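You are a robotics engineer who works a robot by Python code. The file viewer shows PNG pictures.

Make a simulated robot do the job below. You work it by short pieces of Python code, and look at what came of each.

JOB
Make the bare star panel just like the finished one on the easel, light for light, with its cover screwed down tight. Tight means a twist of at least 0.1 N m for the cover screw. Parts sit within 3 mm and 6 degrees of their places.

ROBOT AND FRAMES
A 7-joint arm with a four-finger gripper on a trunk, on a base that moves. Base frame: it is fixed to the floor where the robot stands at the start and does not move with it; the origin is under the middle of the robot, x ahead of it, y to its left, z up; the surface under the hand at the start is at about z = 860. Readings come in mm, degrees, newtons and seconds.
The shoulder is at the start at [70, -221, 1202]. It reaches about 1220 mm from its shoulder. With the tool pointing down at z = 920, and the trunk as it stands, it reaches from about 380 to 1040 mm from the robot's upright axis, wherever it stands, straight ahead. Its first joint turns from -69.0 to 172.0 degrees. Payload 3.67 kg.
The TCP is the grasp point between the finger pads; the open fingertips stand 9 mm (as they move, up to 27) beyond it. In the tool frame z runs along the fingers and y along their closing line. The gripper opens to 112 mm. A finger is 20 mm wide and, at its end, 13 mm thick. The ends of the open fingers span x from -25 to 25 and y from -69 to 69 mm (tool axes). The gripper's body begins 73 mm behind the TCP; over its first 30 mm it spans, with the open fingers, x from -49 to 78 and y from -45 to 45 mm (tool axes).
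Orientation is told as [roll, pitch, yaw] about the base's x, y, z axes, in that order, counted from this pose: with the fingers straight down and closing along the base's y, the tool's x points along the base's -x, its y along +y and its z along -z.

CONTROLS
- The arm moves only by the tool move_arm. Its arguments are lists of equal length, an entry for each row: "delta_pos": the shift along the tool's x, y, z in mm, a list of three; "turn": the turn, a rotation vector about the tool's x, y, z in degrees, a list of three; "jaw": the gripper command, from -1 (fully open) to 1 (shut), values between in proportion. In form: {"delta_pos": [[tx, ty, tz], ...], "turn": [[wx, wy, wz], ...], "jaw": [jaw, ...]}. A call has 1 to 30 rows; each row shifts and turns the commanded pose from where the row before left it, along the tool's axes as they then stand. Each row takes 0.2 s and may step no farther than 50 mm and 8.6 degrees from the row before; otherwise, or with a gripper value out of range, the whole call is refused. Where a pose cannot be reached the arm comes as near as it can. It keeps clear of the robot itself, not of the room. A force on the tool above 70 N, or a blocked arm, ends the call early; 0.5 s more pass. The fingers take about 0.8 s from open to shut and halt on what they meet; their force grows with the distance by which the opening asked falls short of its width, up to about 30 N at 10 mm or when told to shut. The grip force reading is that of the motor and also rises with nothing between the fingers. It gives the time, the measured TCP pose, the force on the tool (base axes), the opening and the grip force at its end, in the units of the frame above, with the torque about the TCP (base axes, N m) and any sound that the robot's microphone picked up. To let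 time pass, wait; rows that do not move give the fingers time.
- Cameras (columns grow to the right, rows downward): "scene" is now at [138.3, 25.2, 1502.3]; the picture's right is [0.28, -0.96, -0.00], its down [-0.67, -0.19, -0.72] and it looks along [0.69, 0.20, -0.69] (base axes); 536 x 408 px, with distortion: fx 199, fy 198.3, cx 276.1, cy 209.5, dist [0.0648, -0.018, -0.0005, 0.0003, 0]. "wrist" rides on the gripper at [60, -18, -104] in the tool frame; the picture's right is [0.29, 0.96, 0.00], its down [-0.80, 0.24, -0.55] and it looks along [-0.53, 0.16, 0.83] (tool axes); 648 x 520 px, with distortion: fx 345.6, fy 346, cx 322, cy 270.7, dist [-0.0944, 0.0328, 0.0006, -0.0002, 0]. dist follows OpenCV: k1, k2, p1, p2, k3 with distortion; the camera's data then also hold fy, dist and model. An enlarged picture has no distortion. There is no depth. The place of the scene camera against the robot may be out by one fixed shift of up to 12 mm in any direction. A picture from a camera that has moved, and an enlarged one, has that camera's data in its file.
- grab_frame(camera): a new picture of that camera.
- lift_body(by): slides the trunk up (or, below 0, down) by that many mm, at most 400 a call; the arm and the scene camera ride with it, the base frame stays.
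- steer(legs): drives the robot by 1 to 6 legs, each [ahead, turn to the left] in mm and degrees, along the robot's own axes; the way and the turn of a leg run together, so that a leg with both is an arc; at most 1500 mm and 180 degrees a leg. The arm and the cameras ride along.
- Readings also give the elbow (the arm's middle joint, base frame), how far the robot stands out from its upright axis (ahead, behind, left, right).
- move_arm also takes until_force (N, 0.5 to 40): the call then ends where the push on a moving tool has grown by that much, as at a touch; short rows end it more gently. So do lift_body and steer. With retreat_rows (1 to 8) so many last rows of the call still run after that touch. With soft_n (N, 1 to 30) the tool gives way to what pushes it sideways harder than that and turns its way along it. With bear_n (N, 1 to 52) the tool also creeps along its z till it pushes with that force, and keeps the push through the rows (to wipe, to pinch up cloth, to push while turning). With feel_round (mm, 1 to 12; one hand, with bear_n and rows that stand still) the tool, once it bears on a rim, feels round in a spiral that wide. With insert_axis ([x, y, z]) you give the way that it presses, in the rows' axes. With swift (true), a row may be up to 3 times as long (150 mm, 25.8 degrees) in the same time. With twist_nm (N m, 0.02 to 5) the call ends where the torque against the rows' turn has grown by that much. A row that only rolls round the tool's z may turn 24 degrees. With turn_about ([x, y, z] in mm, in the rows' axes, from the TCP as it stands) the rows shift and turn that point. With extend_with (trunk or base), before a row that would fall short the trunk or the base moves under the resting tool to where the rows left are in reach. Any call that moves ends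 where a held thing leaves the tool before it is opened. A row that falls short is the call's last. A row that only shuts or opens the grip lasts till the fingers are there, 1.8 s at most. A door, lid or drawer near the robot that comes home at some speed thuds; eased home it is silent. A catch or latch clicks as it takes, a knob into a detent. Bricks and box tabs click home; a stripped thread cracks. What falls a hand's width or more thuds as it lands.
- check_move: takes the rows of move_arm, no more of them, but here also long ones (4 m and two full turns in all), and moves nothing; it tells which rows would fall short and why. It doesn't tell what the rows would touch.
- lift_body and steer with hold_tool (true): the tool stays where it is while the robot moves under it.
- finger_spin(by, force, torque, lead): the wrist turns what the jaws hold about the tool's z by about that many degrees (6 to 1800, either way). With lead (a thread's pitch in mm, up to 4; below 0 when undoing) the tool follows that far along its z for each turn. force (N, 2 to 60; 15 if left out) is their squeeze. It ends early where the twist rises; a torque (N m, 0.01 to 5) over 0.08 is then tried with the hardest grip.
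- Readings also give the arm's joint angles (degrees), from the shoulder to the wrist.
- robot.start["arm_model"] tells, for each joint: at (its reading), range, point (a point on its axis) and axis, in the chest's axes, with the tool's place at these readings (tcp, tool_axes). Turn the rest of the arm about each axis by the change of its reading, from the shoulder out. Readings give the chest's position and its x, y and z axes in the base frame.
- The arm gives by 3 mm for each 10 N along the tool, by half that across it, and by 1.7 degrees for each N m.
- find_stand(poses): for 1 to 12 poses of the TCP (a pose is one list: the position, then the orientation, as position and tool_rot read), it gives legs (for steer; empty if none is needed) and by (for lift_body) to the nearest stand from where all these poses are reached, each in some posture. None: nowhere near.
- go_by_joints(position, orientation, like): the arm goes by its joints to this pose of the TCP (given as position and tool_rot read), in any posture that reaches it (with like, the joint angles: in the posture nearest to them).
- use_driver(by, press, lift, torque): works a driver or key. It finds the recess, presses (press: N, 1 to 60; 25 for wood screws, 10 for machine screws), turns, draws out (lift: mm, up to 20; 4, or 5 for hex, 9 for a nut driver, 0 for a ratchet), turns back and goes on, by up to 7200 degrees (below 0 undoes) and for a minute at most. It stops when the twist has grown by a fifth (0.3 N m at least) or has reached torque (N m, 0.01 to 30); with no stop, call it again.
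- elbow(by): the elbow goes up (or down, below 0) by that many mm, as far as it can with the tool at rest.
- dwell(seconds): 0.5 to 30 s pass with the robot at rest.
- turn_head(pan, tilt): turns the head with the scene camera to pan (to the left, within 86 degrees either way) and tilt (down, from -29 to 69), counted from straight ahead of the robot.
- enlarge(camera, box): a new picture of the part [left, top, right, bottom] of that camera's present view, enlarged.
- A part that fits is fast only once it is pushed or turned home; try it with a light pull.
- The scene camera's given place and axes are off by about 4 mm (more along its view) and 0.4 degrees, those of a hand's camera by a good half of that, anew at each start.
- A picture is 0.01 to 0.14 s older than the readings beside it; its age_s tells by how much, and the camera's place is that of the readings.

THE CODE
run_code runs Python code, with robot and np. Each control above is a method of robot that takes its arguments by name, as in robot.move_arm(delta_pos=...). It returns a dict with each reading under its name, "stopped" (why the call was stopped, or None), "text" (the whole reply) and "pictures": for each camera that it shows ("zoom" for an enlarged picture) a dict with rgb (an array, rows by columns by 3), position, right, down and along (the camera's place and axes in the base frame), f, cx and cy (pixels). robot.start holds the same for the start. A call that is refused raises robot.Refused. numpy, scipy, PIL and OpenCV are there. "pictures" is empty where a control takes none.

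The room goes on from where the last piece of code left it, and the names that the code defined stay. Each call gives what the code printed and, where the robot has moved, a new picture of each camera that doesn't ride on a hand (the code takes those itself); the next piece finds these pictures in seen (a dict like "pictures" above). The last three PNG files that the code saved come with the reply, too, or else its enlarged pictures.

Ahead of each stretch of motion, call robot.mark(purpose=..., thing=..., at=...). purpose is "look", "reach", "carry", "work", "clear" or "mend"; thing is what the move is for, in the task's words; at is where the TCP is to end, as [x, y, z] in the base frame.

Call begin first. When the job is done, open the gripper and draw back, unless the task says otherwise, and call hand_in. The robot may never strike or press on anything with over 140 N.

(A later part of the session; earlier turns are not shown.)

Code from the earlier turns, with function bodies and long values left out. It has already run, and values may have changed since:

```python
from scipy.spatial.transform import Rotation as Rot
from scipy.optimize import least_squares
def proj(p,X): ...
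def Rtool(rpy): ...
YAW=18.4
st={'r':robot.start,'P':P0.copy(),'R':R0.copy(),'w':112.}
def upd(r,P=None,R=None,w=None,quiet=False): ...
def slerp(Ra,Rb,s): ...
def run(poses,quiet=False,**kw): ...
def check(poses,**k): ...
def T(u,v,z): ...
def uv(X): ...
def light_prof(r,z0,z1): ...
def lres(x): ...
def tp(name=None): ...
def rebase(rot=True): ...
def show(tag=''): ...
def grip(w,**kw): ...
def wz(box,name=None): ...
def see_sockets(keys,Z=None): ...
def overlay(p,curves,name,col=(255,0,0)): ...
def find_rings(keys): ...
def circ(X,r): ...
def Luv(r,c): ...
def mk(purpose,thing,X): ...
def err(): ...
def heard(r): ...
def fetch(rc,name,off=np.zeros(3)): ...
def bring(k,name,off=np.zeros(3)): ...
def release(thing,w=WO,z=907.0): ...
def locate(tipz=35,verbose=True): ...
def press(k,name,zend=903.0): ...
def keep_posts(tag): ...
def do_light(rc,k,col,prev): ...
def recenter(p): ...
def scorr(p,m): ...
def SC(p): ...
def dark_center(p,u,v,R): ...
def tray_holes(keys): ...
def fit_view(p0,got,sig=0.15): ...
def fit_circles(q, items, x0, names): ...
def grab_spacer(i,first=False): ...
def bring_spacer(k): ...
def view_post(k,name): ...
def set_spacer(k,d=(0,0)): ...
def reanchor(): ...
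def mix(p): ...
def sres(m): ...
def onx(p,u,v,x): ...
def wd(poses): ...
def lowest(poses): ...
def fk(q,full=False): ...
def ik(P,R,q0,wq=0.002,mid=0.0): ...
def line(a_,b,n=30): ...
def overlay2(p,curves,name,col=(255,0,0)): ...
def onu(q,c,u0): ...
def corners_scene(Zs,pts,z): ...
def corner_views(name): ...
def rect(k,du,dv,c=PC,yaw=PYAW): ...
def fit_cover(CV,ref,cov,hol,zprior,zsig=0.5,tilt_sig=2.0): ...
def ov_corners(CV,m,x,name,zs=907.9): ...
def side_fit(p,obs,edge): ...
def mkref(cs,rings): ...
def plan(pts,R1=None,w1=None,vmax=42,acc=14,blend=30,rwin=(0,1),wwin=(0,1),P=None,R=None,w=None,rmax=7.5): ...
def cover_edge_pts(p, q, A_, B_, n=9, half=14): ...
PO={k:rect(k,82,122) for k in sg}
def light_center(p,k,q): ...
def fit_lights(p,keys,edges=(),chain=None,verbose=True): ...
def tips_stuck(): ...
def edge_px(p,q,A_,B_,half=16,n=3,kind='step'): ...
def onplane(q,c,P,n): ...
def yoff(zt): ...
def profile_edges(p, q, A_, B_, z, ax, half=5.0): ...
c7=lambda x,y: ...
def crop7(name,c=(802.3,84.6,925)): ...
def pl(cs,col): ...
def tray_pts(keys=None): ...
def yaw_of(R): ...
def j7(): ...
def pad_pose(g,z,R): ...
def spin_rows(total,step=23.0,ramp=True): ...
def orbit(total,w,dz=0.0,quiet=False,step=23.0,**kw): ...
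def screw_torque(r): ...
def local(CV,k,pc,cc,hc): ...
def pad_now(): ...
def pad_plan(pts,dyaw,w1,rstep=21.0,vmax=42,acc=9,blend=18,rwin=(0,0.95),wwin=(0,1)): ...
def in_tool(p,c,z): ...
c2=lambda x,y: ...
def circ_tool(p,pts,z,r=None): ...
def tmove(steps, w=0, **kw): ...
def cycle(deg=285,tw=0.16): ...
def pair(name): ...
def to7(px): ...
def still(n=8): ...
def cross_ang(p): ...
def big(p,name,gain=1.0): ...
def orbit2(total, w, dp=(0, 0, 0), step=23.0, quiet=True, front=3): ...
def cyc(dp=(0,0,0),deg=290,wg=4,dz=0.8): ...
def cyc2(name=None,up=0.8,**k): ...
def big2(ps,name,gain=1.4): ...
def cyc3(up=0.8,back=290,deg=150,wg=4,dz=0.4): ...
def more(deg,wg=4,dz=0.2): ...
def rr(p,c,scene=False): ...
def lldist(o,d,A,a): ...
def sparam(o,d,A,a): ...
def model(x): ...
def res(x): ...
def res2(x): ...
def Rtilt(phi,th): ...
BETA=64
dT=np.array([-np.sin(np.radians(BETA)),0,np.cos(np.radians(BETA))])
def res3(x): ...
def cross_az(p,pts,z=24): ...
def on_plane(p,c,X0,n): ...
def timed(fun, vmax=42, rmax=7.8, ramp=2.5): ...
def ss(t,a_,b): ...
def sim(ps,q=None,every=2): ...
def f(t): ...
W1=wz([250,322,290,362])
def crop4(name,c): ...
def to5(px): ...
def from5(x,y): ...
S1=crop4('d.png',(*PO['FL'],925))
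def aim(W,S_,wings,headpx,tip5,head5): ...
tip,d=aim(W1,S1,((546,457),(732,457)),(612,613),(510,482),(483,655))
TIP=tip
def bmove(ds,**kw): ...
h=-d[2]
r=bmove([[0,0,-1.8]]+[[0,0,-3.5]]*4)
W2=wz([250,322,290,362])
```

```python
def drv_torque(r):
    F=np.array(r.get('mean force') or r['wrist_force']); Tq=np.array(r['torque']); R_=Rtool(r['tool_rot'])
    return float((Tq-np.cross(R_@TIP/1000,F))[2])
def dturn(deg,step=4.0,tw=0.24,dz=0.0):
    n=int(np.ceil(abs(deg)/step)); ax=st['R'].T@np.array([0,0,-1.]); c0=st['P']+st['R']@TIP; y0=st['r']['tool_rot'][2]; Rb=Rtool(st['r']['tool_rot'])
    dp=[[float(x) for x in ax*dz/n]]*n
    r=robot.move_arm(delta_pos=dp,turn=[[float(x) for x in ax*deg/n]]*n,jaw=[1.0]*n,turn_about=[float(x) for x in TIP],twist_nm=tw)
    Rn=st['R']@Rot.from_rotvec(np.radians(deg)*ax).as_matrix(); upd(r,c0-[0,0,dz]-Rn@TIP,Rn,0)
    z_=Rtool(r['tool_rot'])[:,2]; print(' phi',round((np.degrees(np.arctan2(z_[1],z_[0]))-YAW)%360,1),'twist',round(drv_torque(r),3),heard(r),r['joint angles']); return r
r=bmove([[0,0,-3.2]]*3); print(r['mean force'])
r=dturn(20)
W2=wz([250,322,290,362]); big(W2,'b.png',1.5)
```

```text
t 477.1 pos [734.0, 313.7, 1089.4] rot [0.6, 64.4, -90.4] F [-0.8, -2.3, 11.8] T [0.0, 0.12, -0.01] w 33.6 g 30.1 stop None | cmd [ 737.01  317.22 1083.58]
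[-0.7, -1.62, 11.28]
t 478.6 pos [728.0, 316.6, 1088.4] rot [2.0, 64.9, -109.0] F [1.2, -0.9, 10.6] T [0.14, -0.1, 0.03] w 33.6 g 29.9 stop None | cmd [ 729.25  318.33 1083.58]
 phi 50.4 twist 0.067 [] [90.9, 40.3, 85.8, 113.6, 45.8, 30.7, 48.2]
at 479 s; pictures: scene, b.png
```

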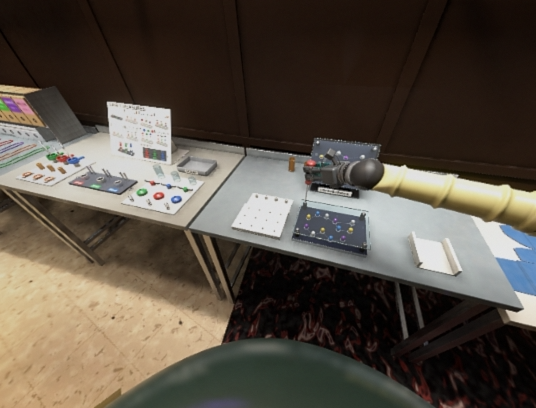

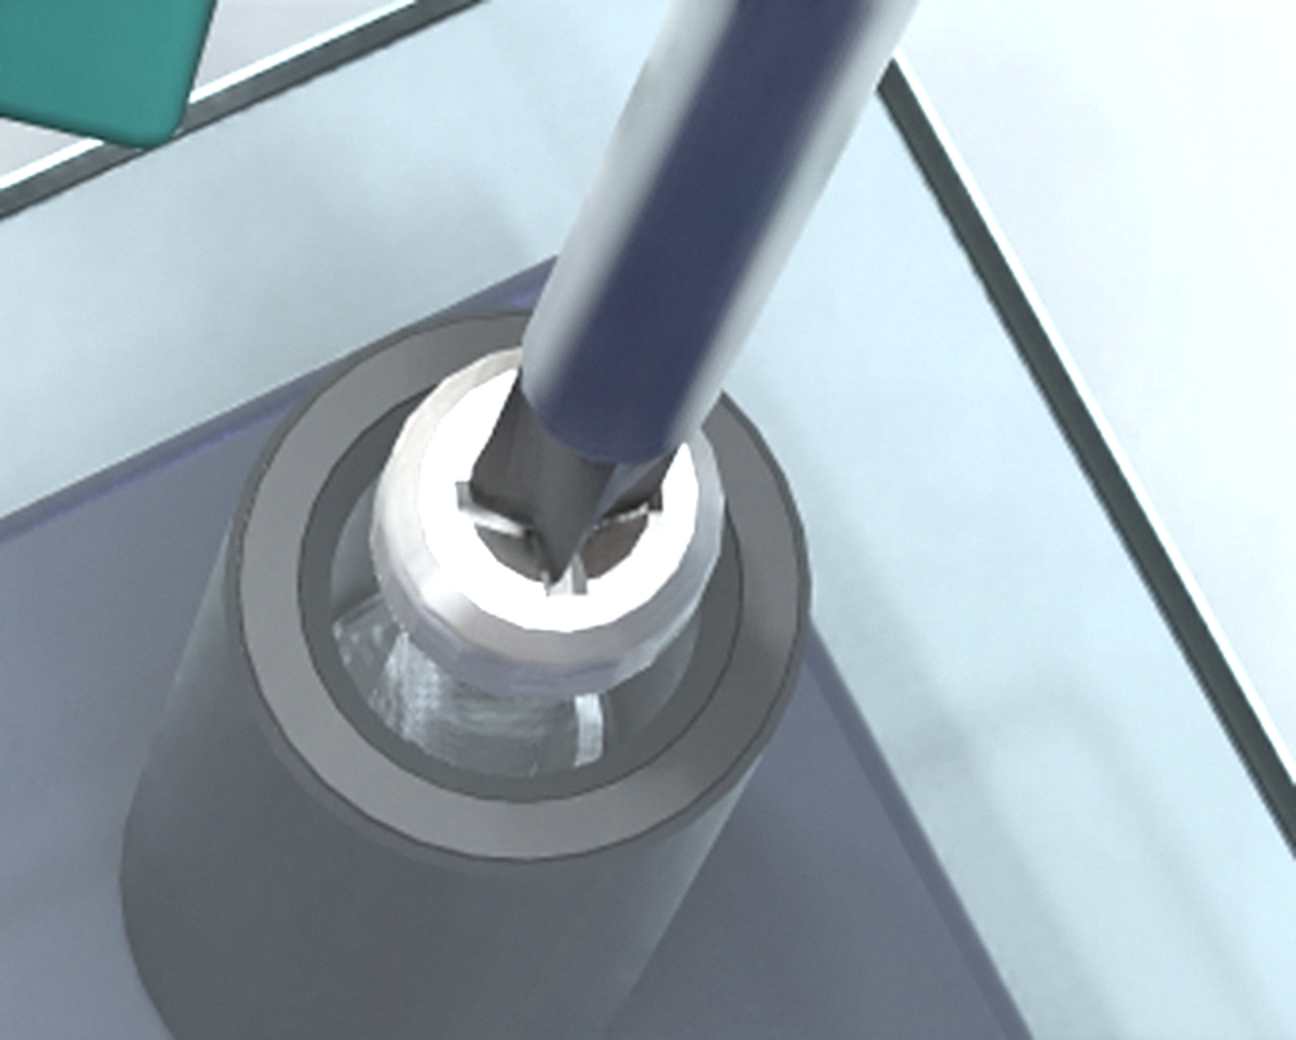

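```python
r=dturn(32,tw=0.2)
W2=wz([250,322,290,362]); big(W2,'b.png',1.5)
```

```text
t 480.6 pos [717.5, 323.9, 1089.2] rot [1.6, 64.6, -141.6] F [1.4, -2.5, 11.8] T [-0.12, -0.2, 0.1] w 33.6 g 29.7 stop None | cmd [ 718.96  325.32 1083.58]
 phi 18.2 twist 0.17 [] [84.6, 30.9, 92.9, 118.3, 23.7, 71.9, 77.6]
at 481 s; pictures: scene, b.png
```

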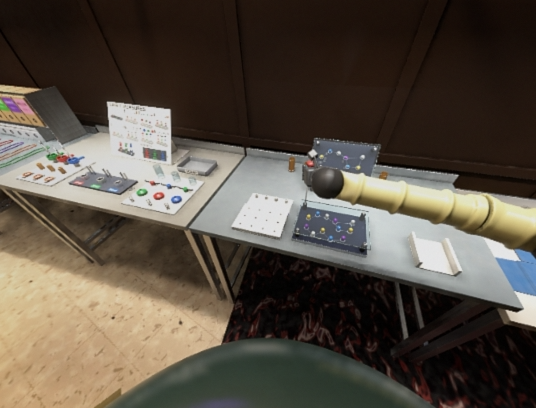

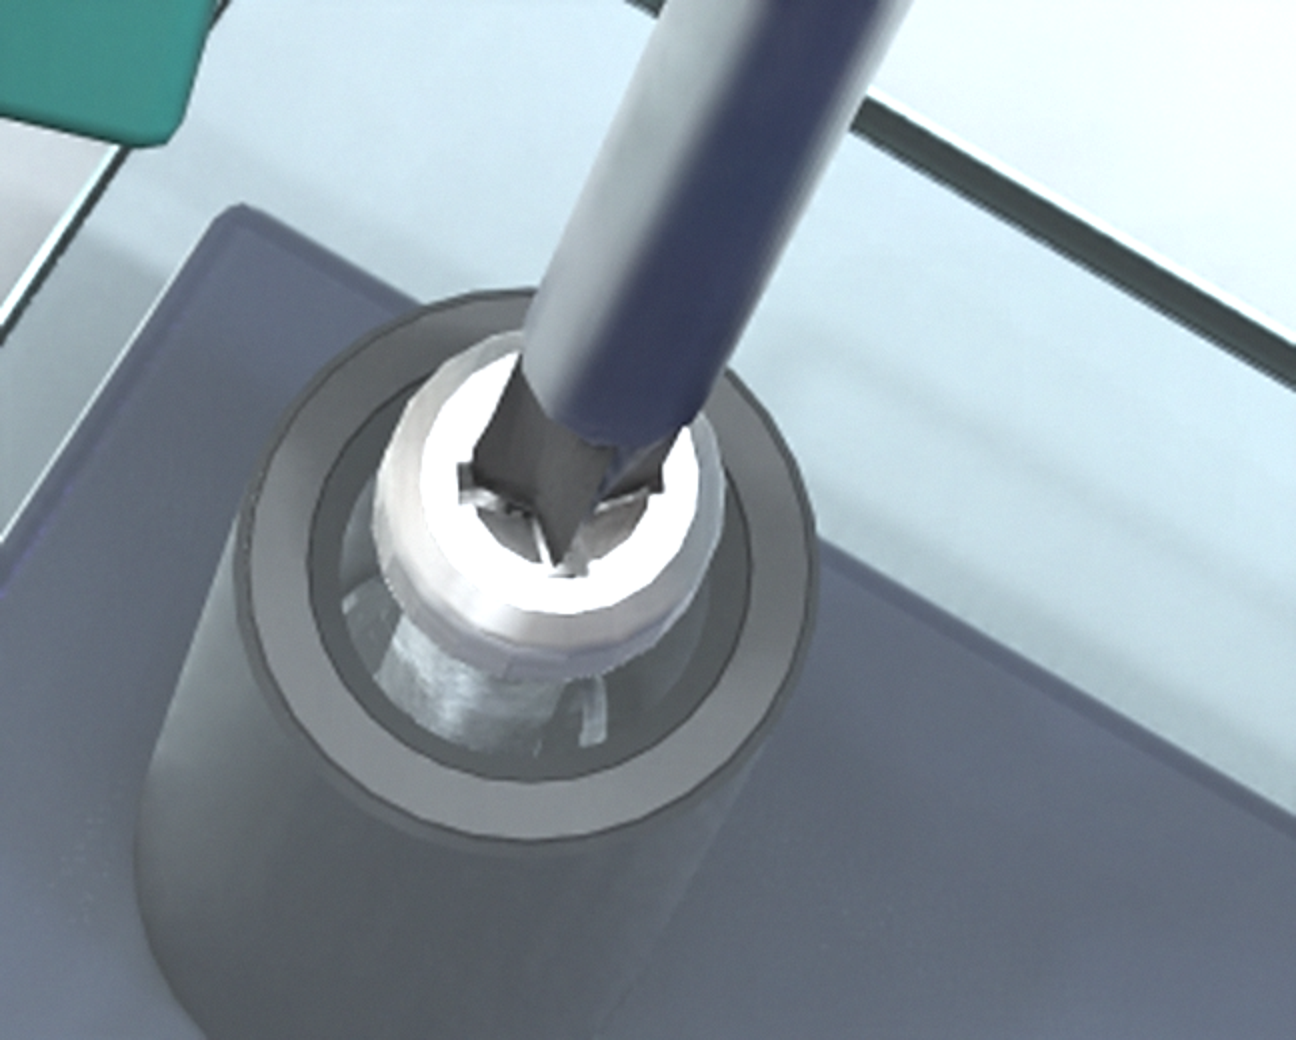

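```python
def still2(n=4):
    o=[]
    for i in range(n):
        r=robot.dwell(seconds=0.5); o.append(drv_torque(r))
    print('still twist',np.round(o,3),'mean',round(np.mean(o),3),'F',r.get('mean force') or r['wrist_force']); return np.mean(o)
still2(4)
```

```text
still twist [0.08 0.12 0.05 0.07] mean 0.08 F [0.5, -2.06, 11.31]
at 483 s; pictures: scene
```

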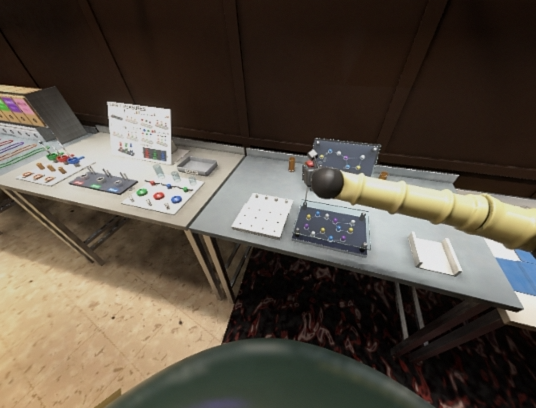

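```python
r=dturn(36,step=3.6,tw=0.15)
W2=wz([250,322,290,362]); big(W2,'b.png',1.5)
```

```text
t 485.0 pos [711.4, 336.1, 1088.8] rot [1.7, 64.9, -177.4] F [-1.5, -3.1, 12.7] T [-0.51, -0.19, 0.11] w 33.6 g 29.0 stop None | cmd [ 713.77  338.26 1083.58]
 phi 342.3 twist 0.189 [] [83.5, 15.2, 93.3, 108.6, 20.0, 110.0, 94.8]
at 485 s; pictures: scene, b.png
```

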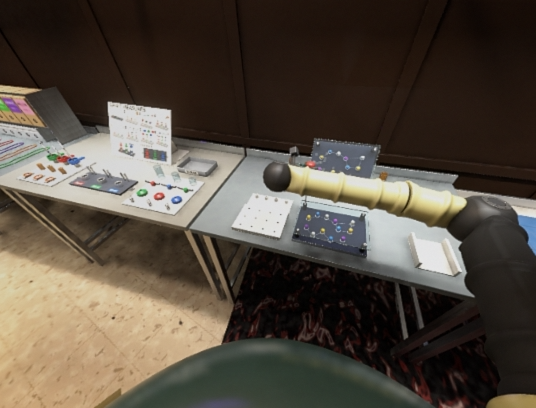

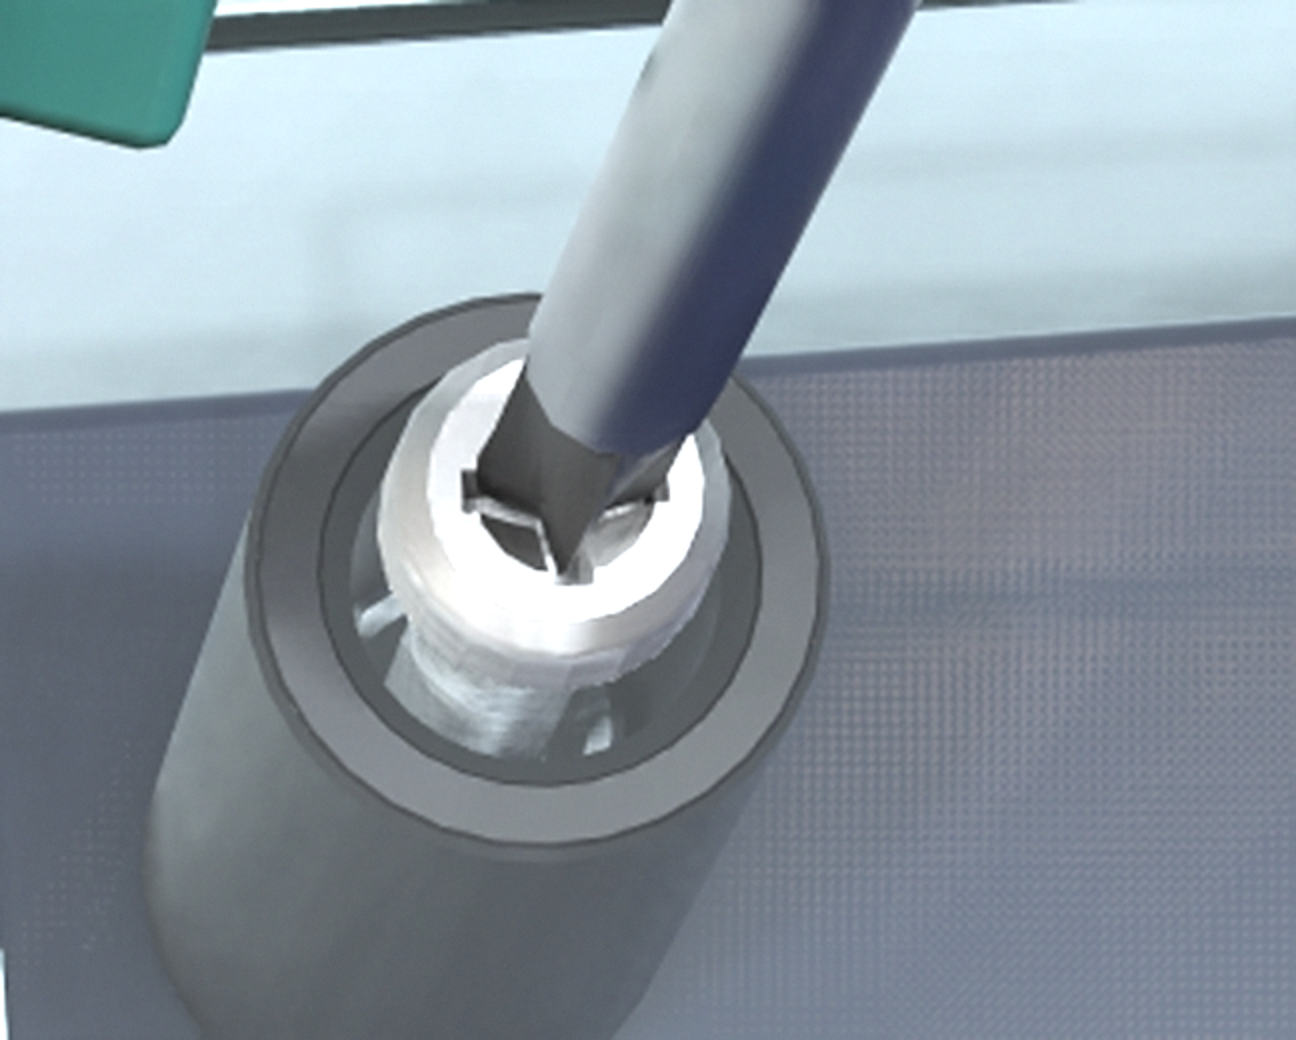

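```python
still2(5)
```

```text
still twist [0.14 0.15 0.11 0.13 0.11] mean 0.128 F [-0.37, -3.19, 12.61]
at 488 s; pictures: scene
```

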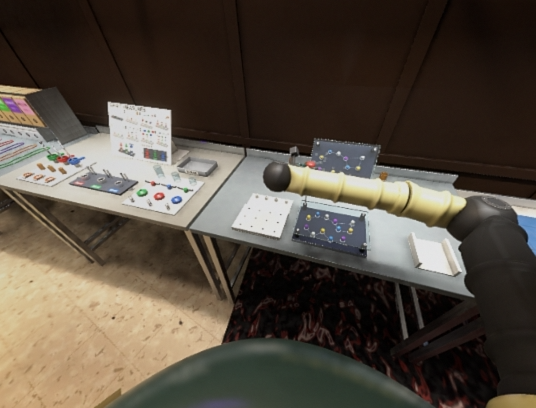

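```python
def phi_of(R_): return (np.degrees(np.arctan2(R_[1,2],R_[0,2]))-YAW+90)%360-90
def hop(target,phi1,up=0.0,t0=0.12):
    # lift the tip, swing to heading phi1 and travel to target (tip point, base)
    c0=st['P']+st['R']@TIP; R0_=st['R'].copy(); ph0=phi_of(R0_); lean=R0_@Rtilt(ph0,BETA).T; target=np.array(target,float)
    def f(t):
        x=ss(t,0,1)*0.6+0.4*t
        R_=slerp(lean,np.eye(3),x)@Rtilt(ph0+(phi1-ph0)*x,BETA); c=c0+(target-c0)*ss(t,0,0.9); c[2]=target[2]+up*np.sin(np.pi*min(1,t))
        return c-R_@TIP,R_,0
    dz=target[2]-c0[2]
    return [(st['P']+[0,0,dz*x],R0_,0) for x in (0.45,1.0)]+timed(f,rmax=7.8,ramp=2)
c0=st['P']+st['R']@TIP; print(uv(c0),phi_of(st['R']))
ps=hop(c0+[0,0,16],75.0); print(len(ps),check(ps))
mk('work','cover screw',ps[-1][0])
r=run(ps); print(r['joint angles'])
W1=wz([250,322,290,362]); big(W1,'b.png',1.5); S1=crop4('d.png',(*PO['FL'],925))
```

```text
[805.89  89.99 909.18] -17.300000000000068
16 every row is in reach
t 491.3 pos [737.3, 315.1, 1100.6] rot [0.8, 64.0, -86.1] F [-1.1, 0.0, -0.8] T [-0.01, -0.04, -0.02] w 33.6 g 29.1 stop None | cmd [ 738.7   317.34 1099.58]
[89.5, 40.2, 89.9, 102.5, 113.5, 28.4, -27.3]
at 491 s; pictures: scene, b.png, d.png
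```

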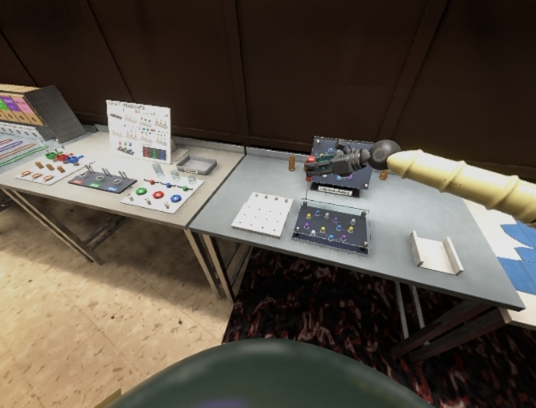

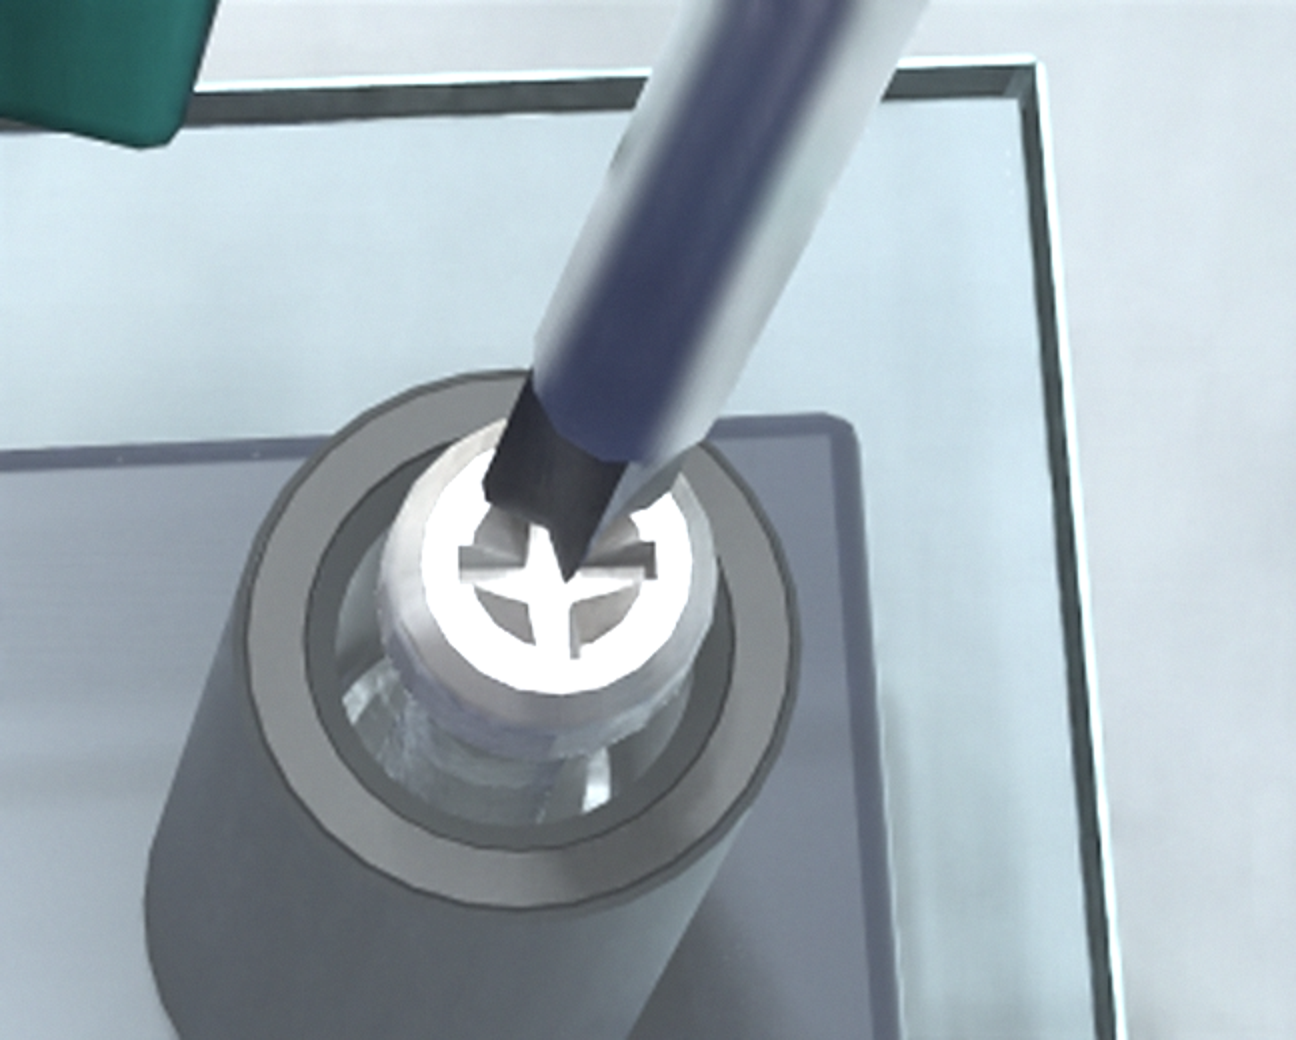

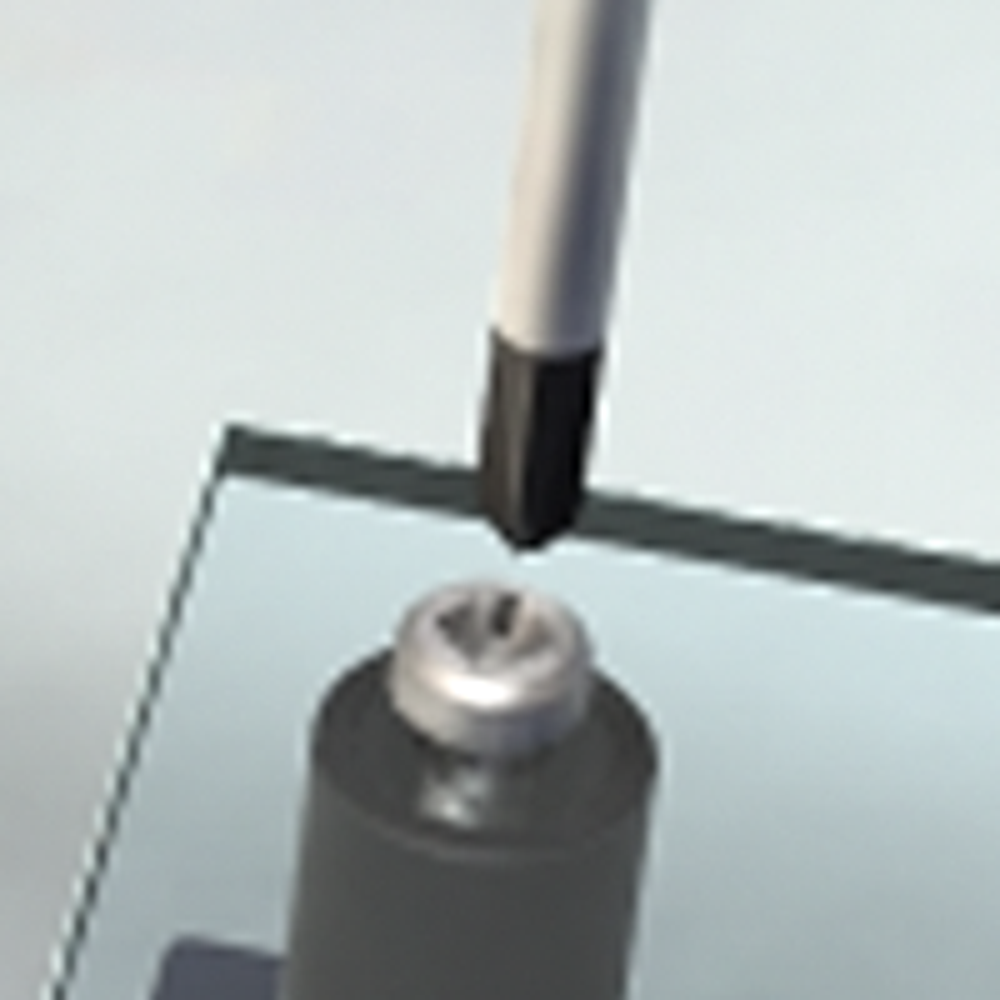

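```python
tip,d=aim(W1,S1,((485,490),(671,488)),(557,563),(525,548),(495,630))
TIP=tip
def insert(d,press=5.2):
    h=-d[2]; zs=[]
    z=0
    for st_ in (3,4.5,4.5,4.5,4.5,4.5):
        if z+st_<h-1: z+=st_; zs.append(z)
    zs+=[h,h+2.2,h+2.6+press*0.45,h+2.6+press]+[h+2.6+press]*2
    r=bmove([[d[0]*(0.7 if (i==0 and len(zs)>7) else 1),d[1]*(0.7 if (i==0 and len(zs)>7) else 1),-z] for i,z in enumerate(zs)]); print(r['mean force'],heard(r)); return r
r=insert(d)
W2=wz([250,322,290,362]); big(W2,'a.png',1.5)
if 5<r['mean force'][2]<16:
    r=dturn(45,step=3.75,tw=0.27)
    W2=wz([250,322,290,362]); big(W2,'b.png',1.5)
    still2(2)
```

```text
tip [-147.49   -2.73   95.43] vs [-146.87   -1.08   96.71] gap [6.9] res px [-8.2 -4.9] offset base [ 0.58  1.89 -6.92] tip scene err [ 15. -27.] axis [ 0.01 -0.   -1.  ]
t 492.7 pos [737.3, 316.5, 1089.8] rot [1.2, 64.1, -85.9] F [-0.1, -1.3, 9.4] T [0.01, 0.04, 0.02] w 33.6 g 29.6 stop None | cmd [ 739.28  319.22 1084.87]
[0.16, -1.03, 8.41] []
t 497.5 pos [723.6, 319.3, 1092.0] rot [1.3, 64.8, -125.0] F [0.8, 0.5, -0.6] T [-0.05, 0.0, 0.02] w 33.6 g 29.4 stop stopped in row 12: the torque grew by the amount asked; the commanded pose is now the measured one | cmd [ 723.6  319.3 1092. ]
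 phi 35.2 twist 0.029 [] [88.9, 37.0, 89.8, 117.3, 32.4, 50.1, 66.6]
still twist [-0.02  0.02] mean 0.001 F [0.05, -0.21, -0.77]
at 498 s; pictures: scene, a.png, b.png
```

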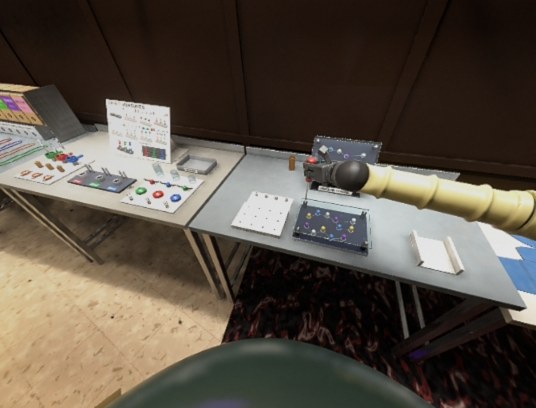

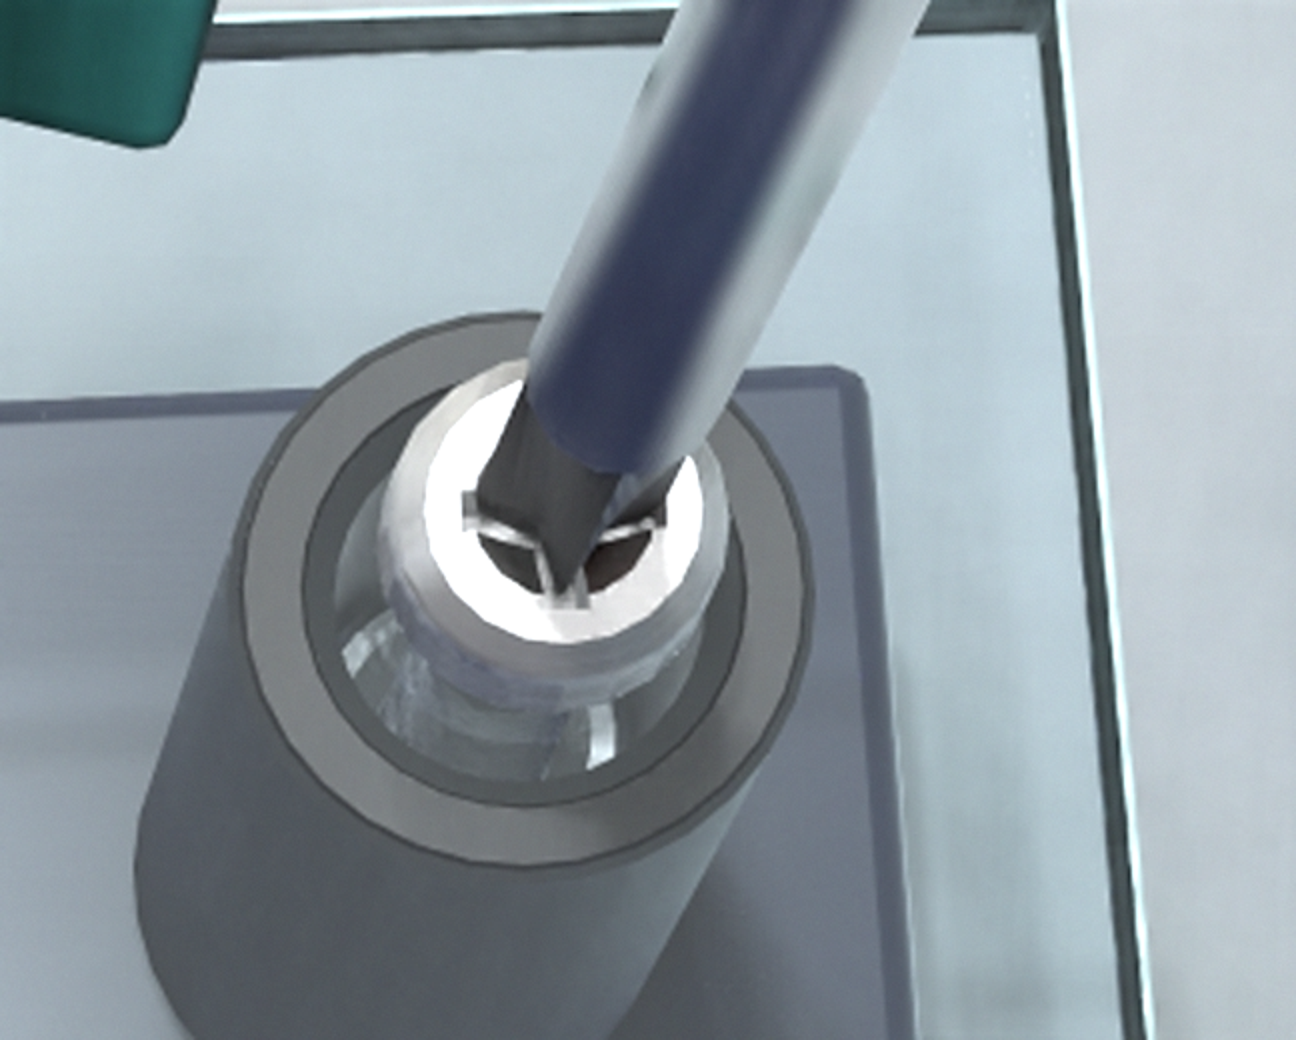

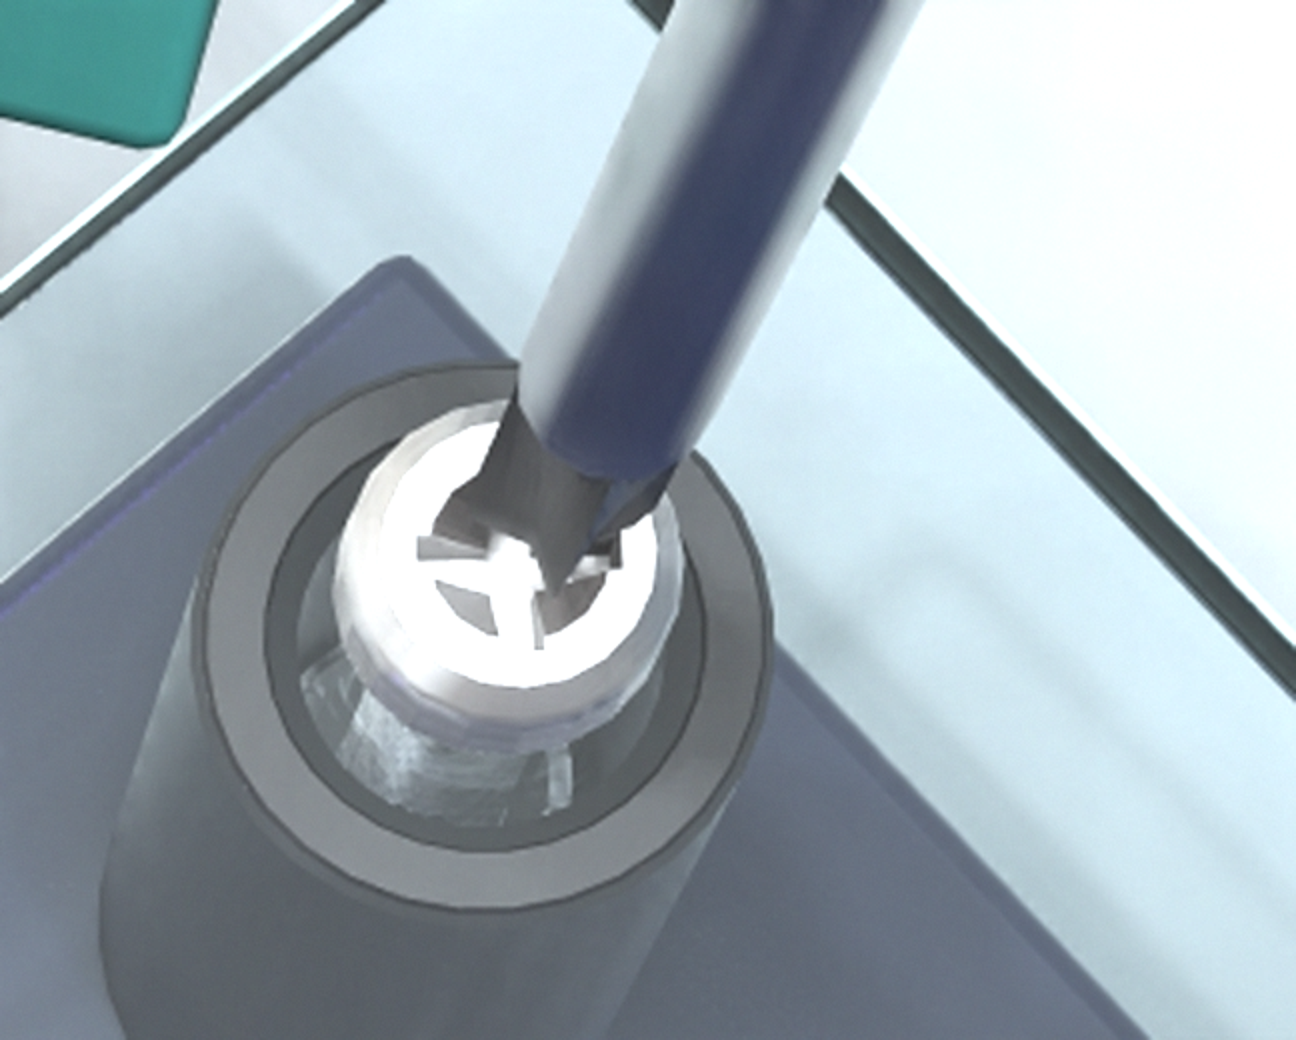

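```python
reanchor(); c0=st['P']+st['R']@TIP; print(uv(c0),phi_of(st['R']))
def hop(target,phi1,lift=10.0,up=5.0):
    c0=st['P']+st['R']@TIP; R0_=st['R'].copy(); ph0=phi_of(R0_); lean=R0_@Rtilt(ph0,BETA).T; target=np.array(target,float); c1=c0+[0,0,lift]
    def f(t):
        x=ss(t,0,1)*0.6+0.4*t
        R_=slerp(lean,np.eye(3),x)@Rtilt(ph0+(phi1-ph0)*x,BETA); c=c1+(target-c1)*ss(t,0,1); c[2]+=up*np.sin(np.pi*t)
        return c-R_@TIP,R_,0
    return [(st['P']+[0,0,lift*x],R0_,0) for x in ((0.45,1.0) if lift>9 else (1.0,))]+timed(f,rmax=7.8,ramp=2)
ps=hop(T(*PO['NL'],928),103.0,lift=8,up=8)
# test the whole stroke too
Rq=ps[-1][1]; cq=ps[-1][0]+Rq@TIP-[0,0,18]
test=[ps[len(ps)//2],ps[-1]]+[(cq-Rtilt(f_,BETA)@TIP,Rtilt(f_,BETA),0) for f_ in range(103,-30,-12)]
print(len(ps),check(test))
mk('carry','screwdriver',ps[-1][0])
r=run(ps); print(r['joint angles'])
W1=wz([250,322,290,362]); big(W1,'b.png',1.5); S1=crop4('d.png',(*PO['NL'],925))
```

```text
[806.21  89.26 918.33] 35.10622837091091
12 every row is in reach
t 501.3 pos [591.3, 269.1, 1102.4] rot [-0.1, 64.2, -59.0] F [-0.3, -0.7, -1.0] T [-0.06, -0.01, 0.02] w 33.6 g 29.6 stop None | cmd [ 592.56  269.73 1102.4 ]
[82.2, 43.0, 98.2, 110.9, 132.2, 46.1, -53.6]
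at 501 s; pictures: scene, b.png, d.png
```

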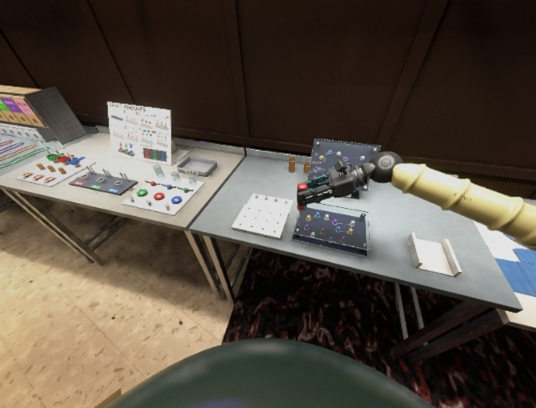

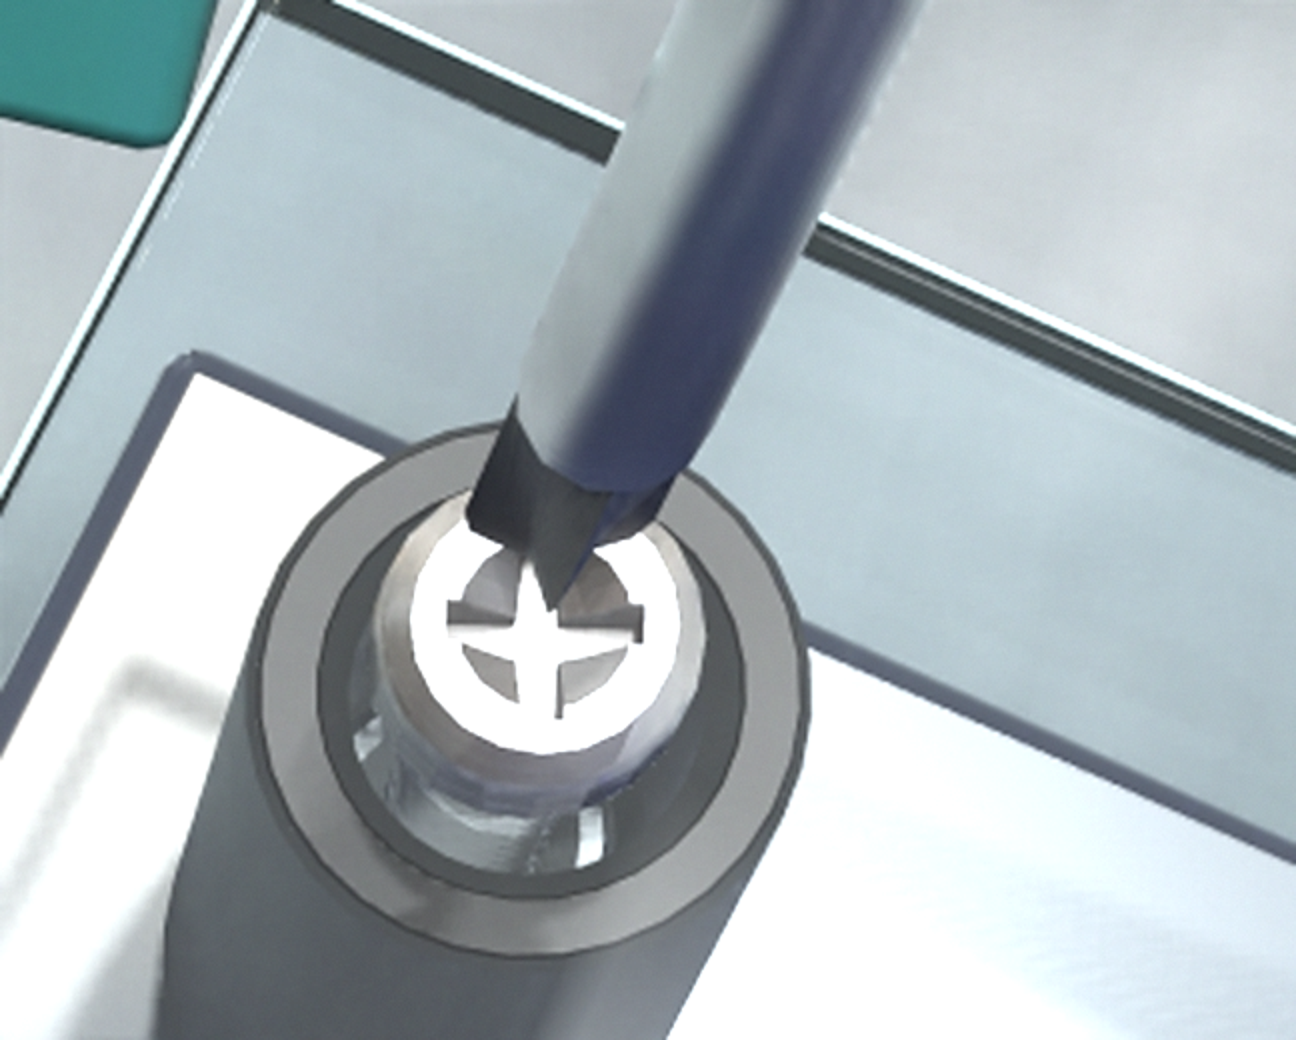

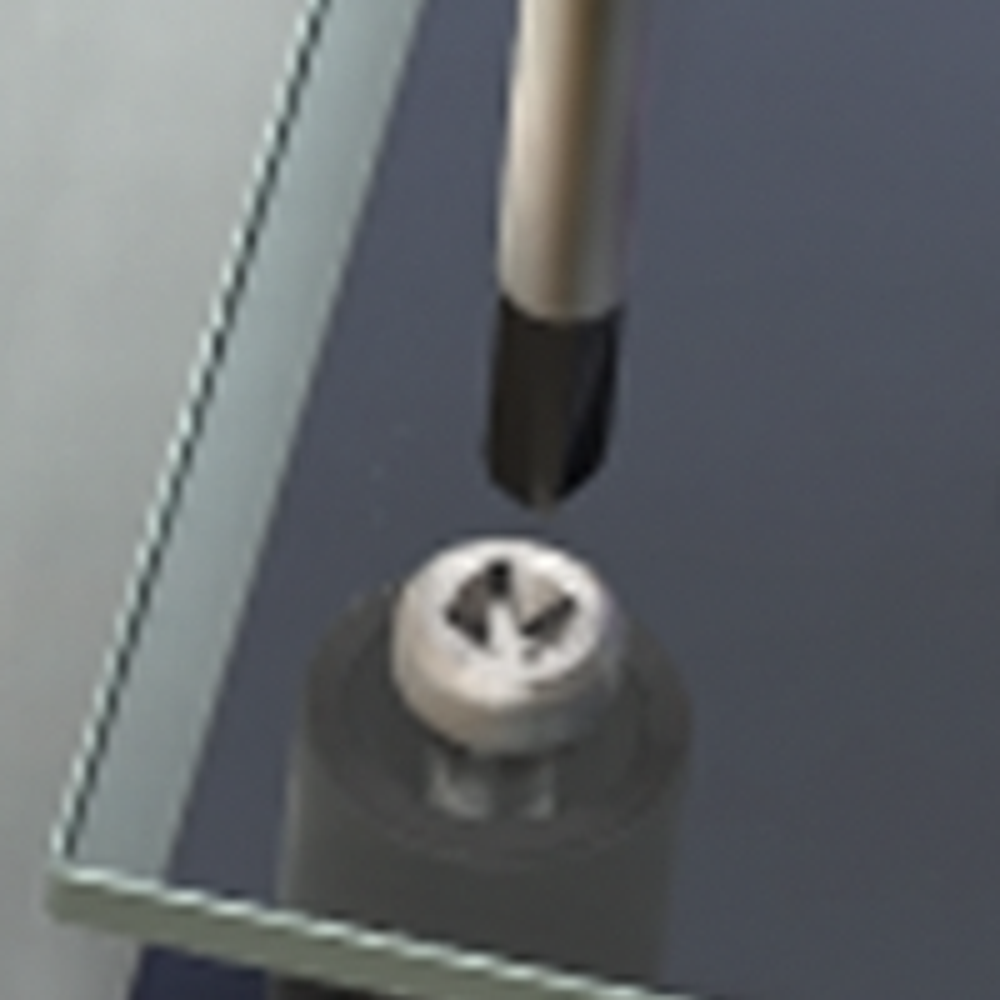

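```python
tip,d=aim(W1,S1,((468,518),(656,520)),(545,622),(543,510),(512,608))
TIP=tip
mk('work','cover screw',st['P']+d+[0,0,-3])
r=insert(d)
W2=wz([250,322,290,362]); big(W2,'a.png',1.5)
if 5<r['mean force'][2]<16:
    r=dturn(124,step=4.2,tw=0.26)
    W2=wz([250,322,290,362]); big(W2,'b.png',1.5)
    if not r['stopped']: still2(2)
```

```text
tip [-147.96   -3.02   94.49] vs [-147.49   -2.73   95.43] gap [8.] res px [-8.1 -5.3] offset base [ 0.22  1.61 -8.01] tip scene err [-12. -49.] axis [ 0.  0. -1.]
t 502.7 pos [591.8, 269.7, 1089.9] rot [0.4, 64.3, -58.7] F [0.2, -1.2, 10.9] T [0.1, 0.13, -0.03] w 33.6 g 29.8 stop None | cmd [ 592.78  271.34 1086.6 ]
[0.51, -1.11, 9.81] []
t 510.6 pos [561.5, 275.1, 1091.7] rot [1.6, 64.5, -153.8] F [0.9, -0.7, -1.0] T [-0.02, -0.01, 0.03] w 33.6 g 29.4 stop stopped in row 25: the torque grew by the amount asked; the commanded pose is now the measured one | cmd [ 561.5  275.1 1091.7]
 phi 6.0 twist 0.052 [] [81.3, 23.4, 94.4, 134.8, 19.9, 105.8, 89.8]
at 511 s; pictures: scene, a.png, b.png
```

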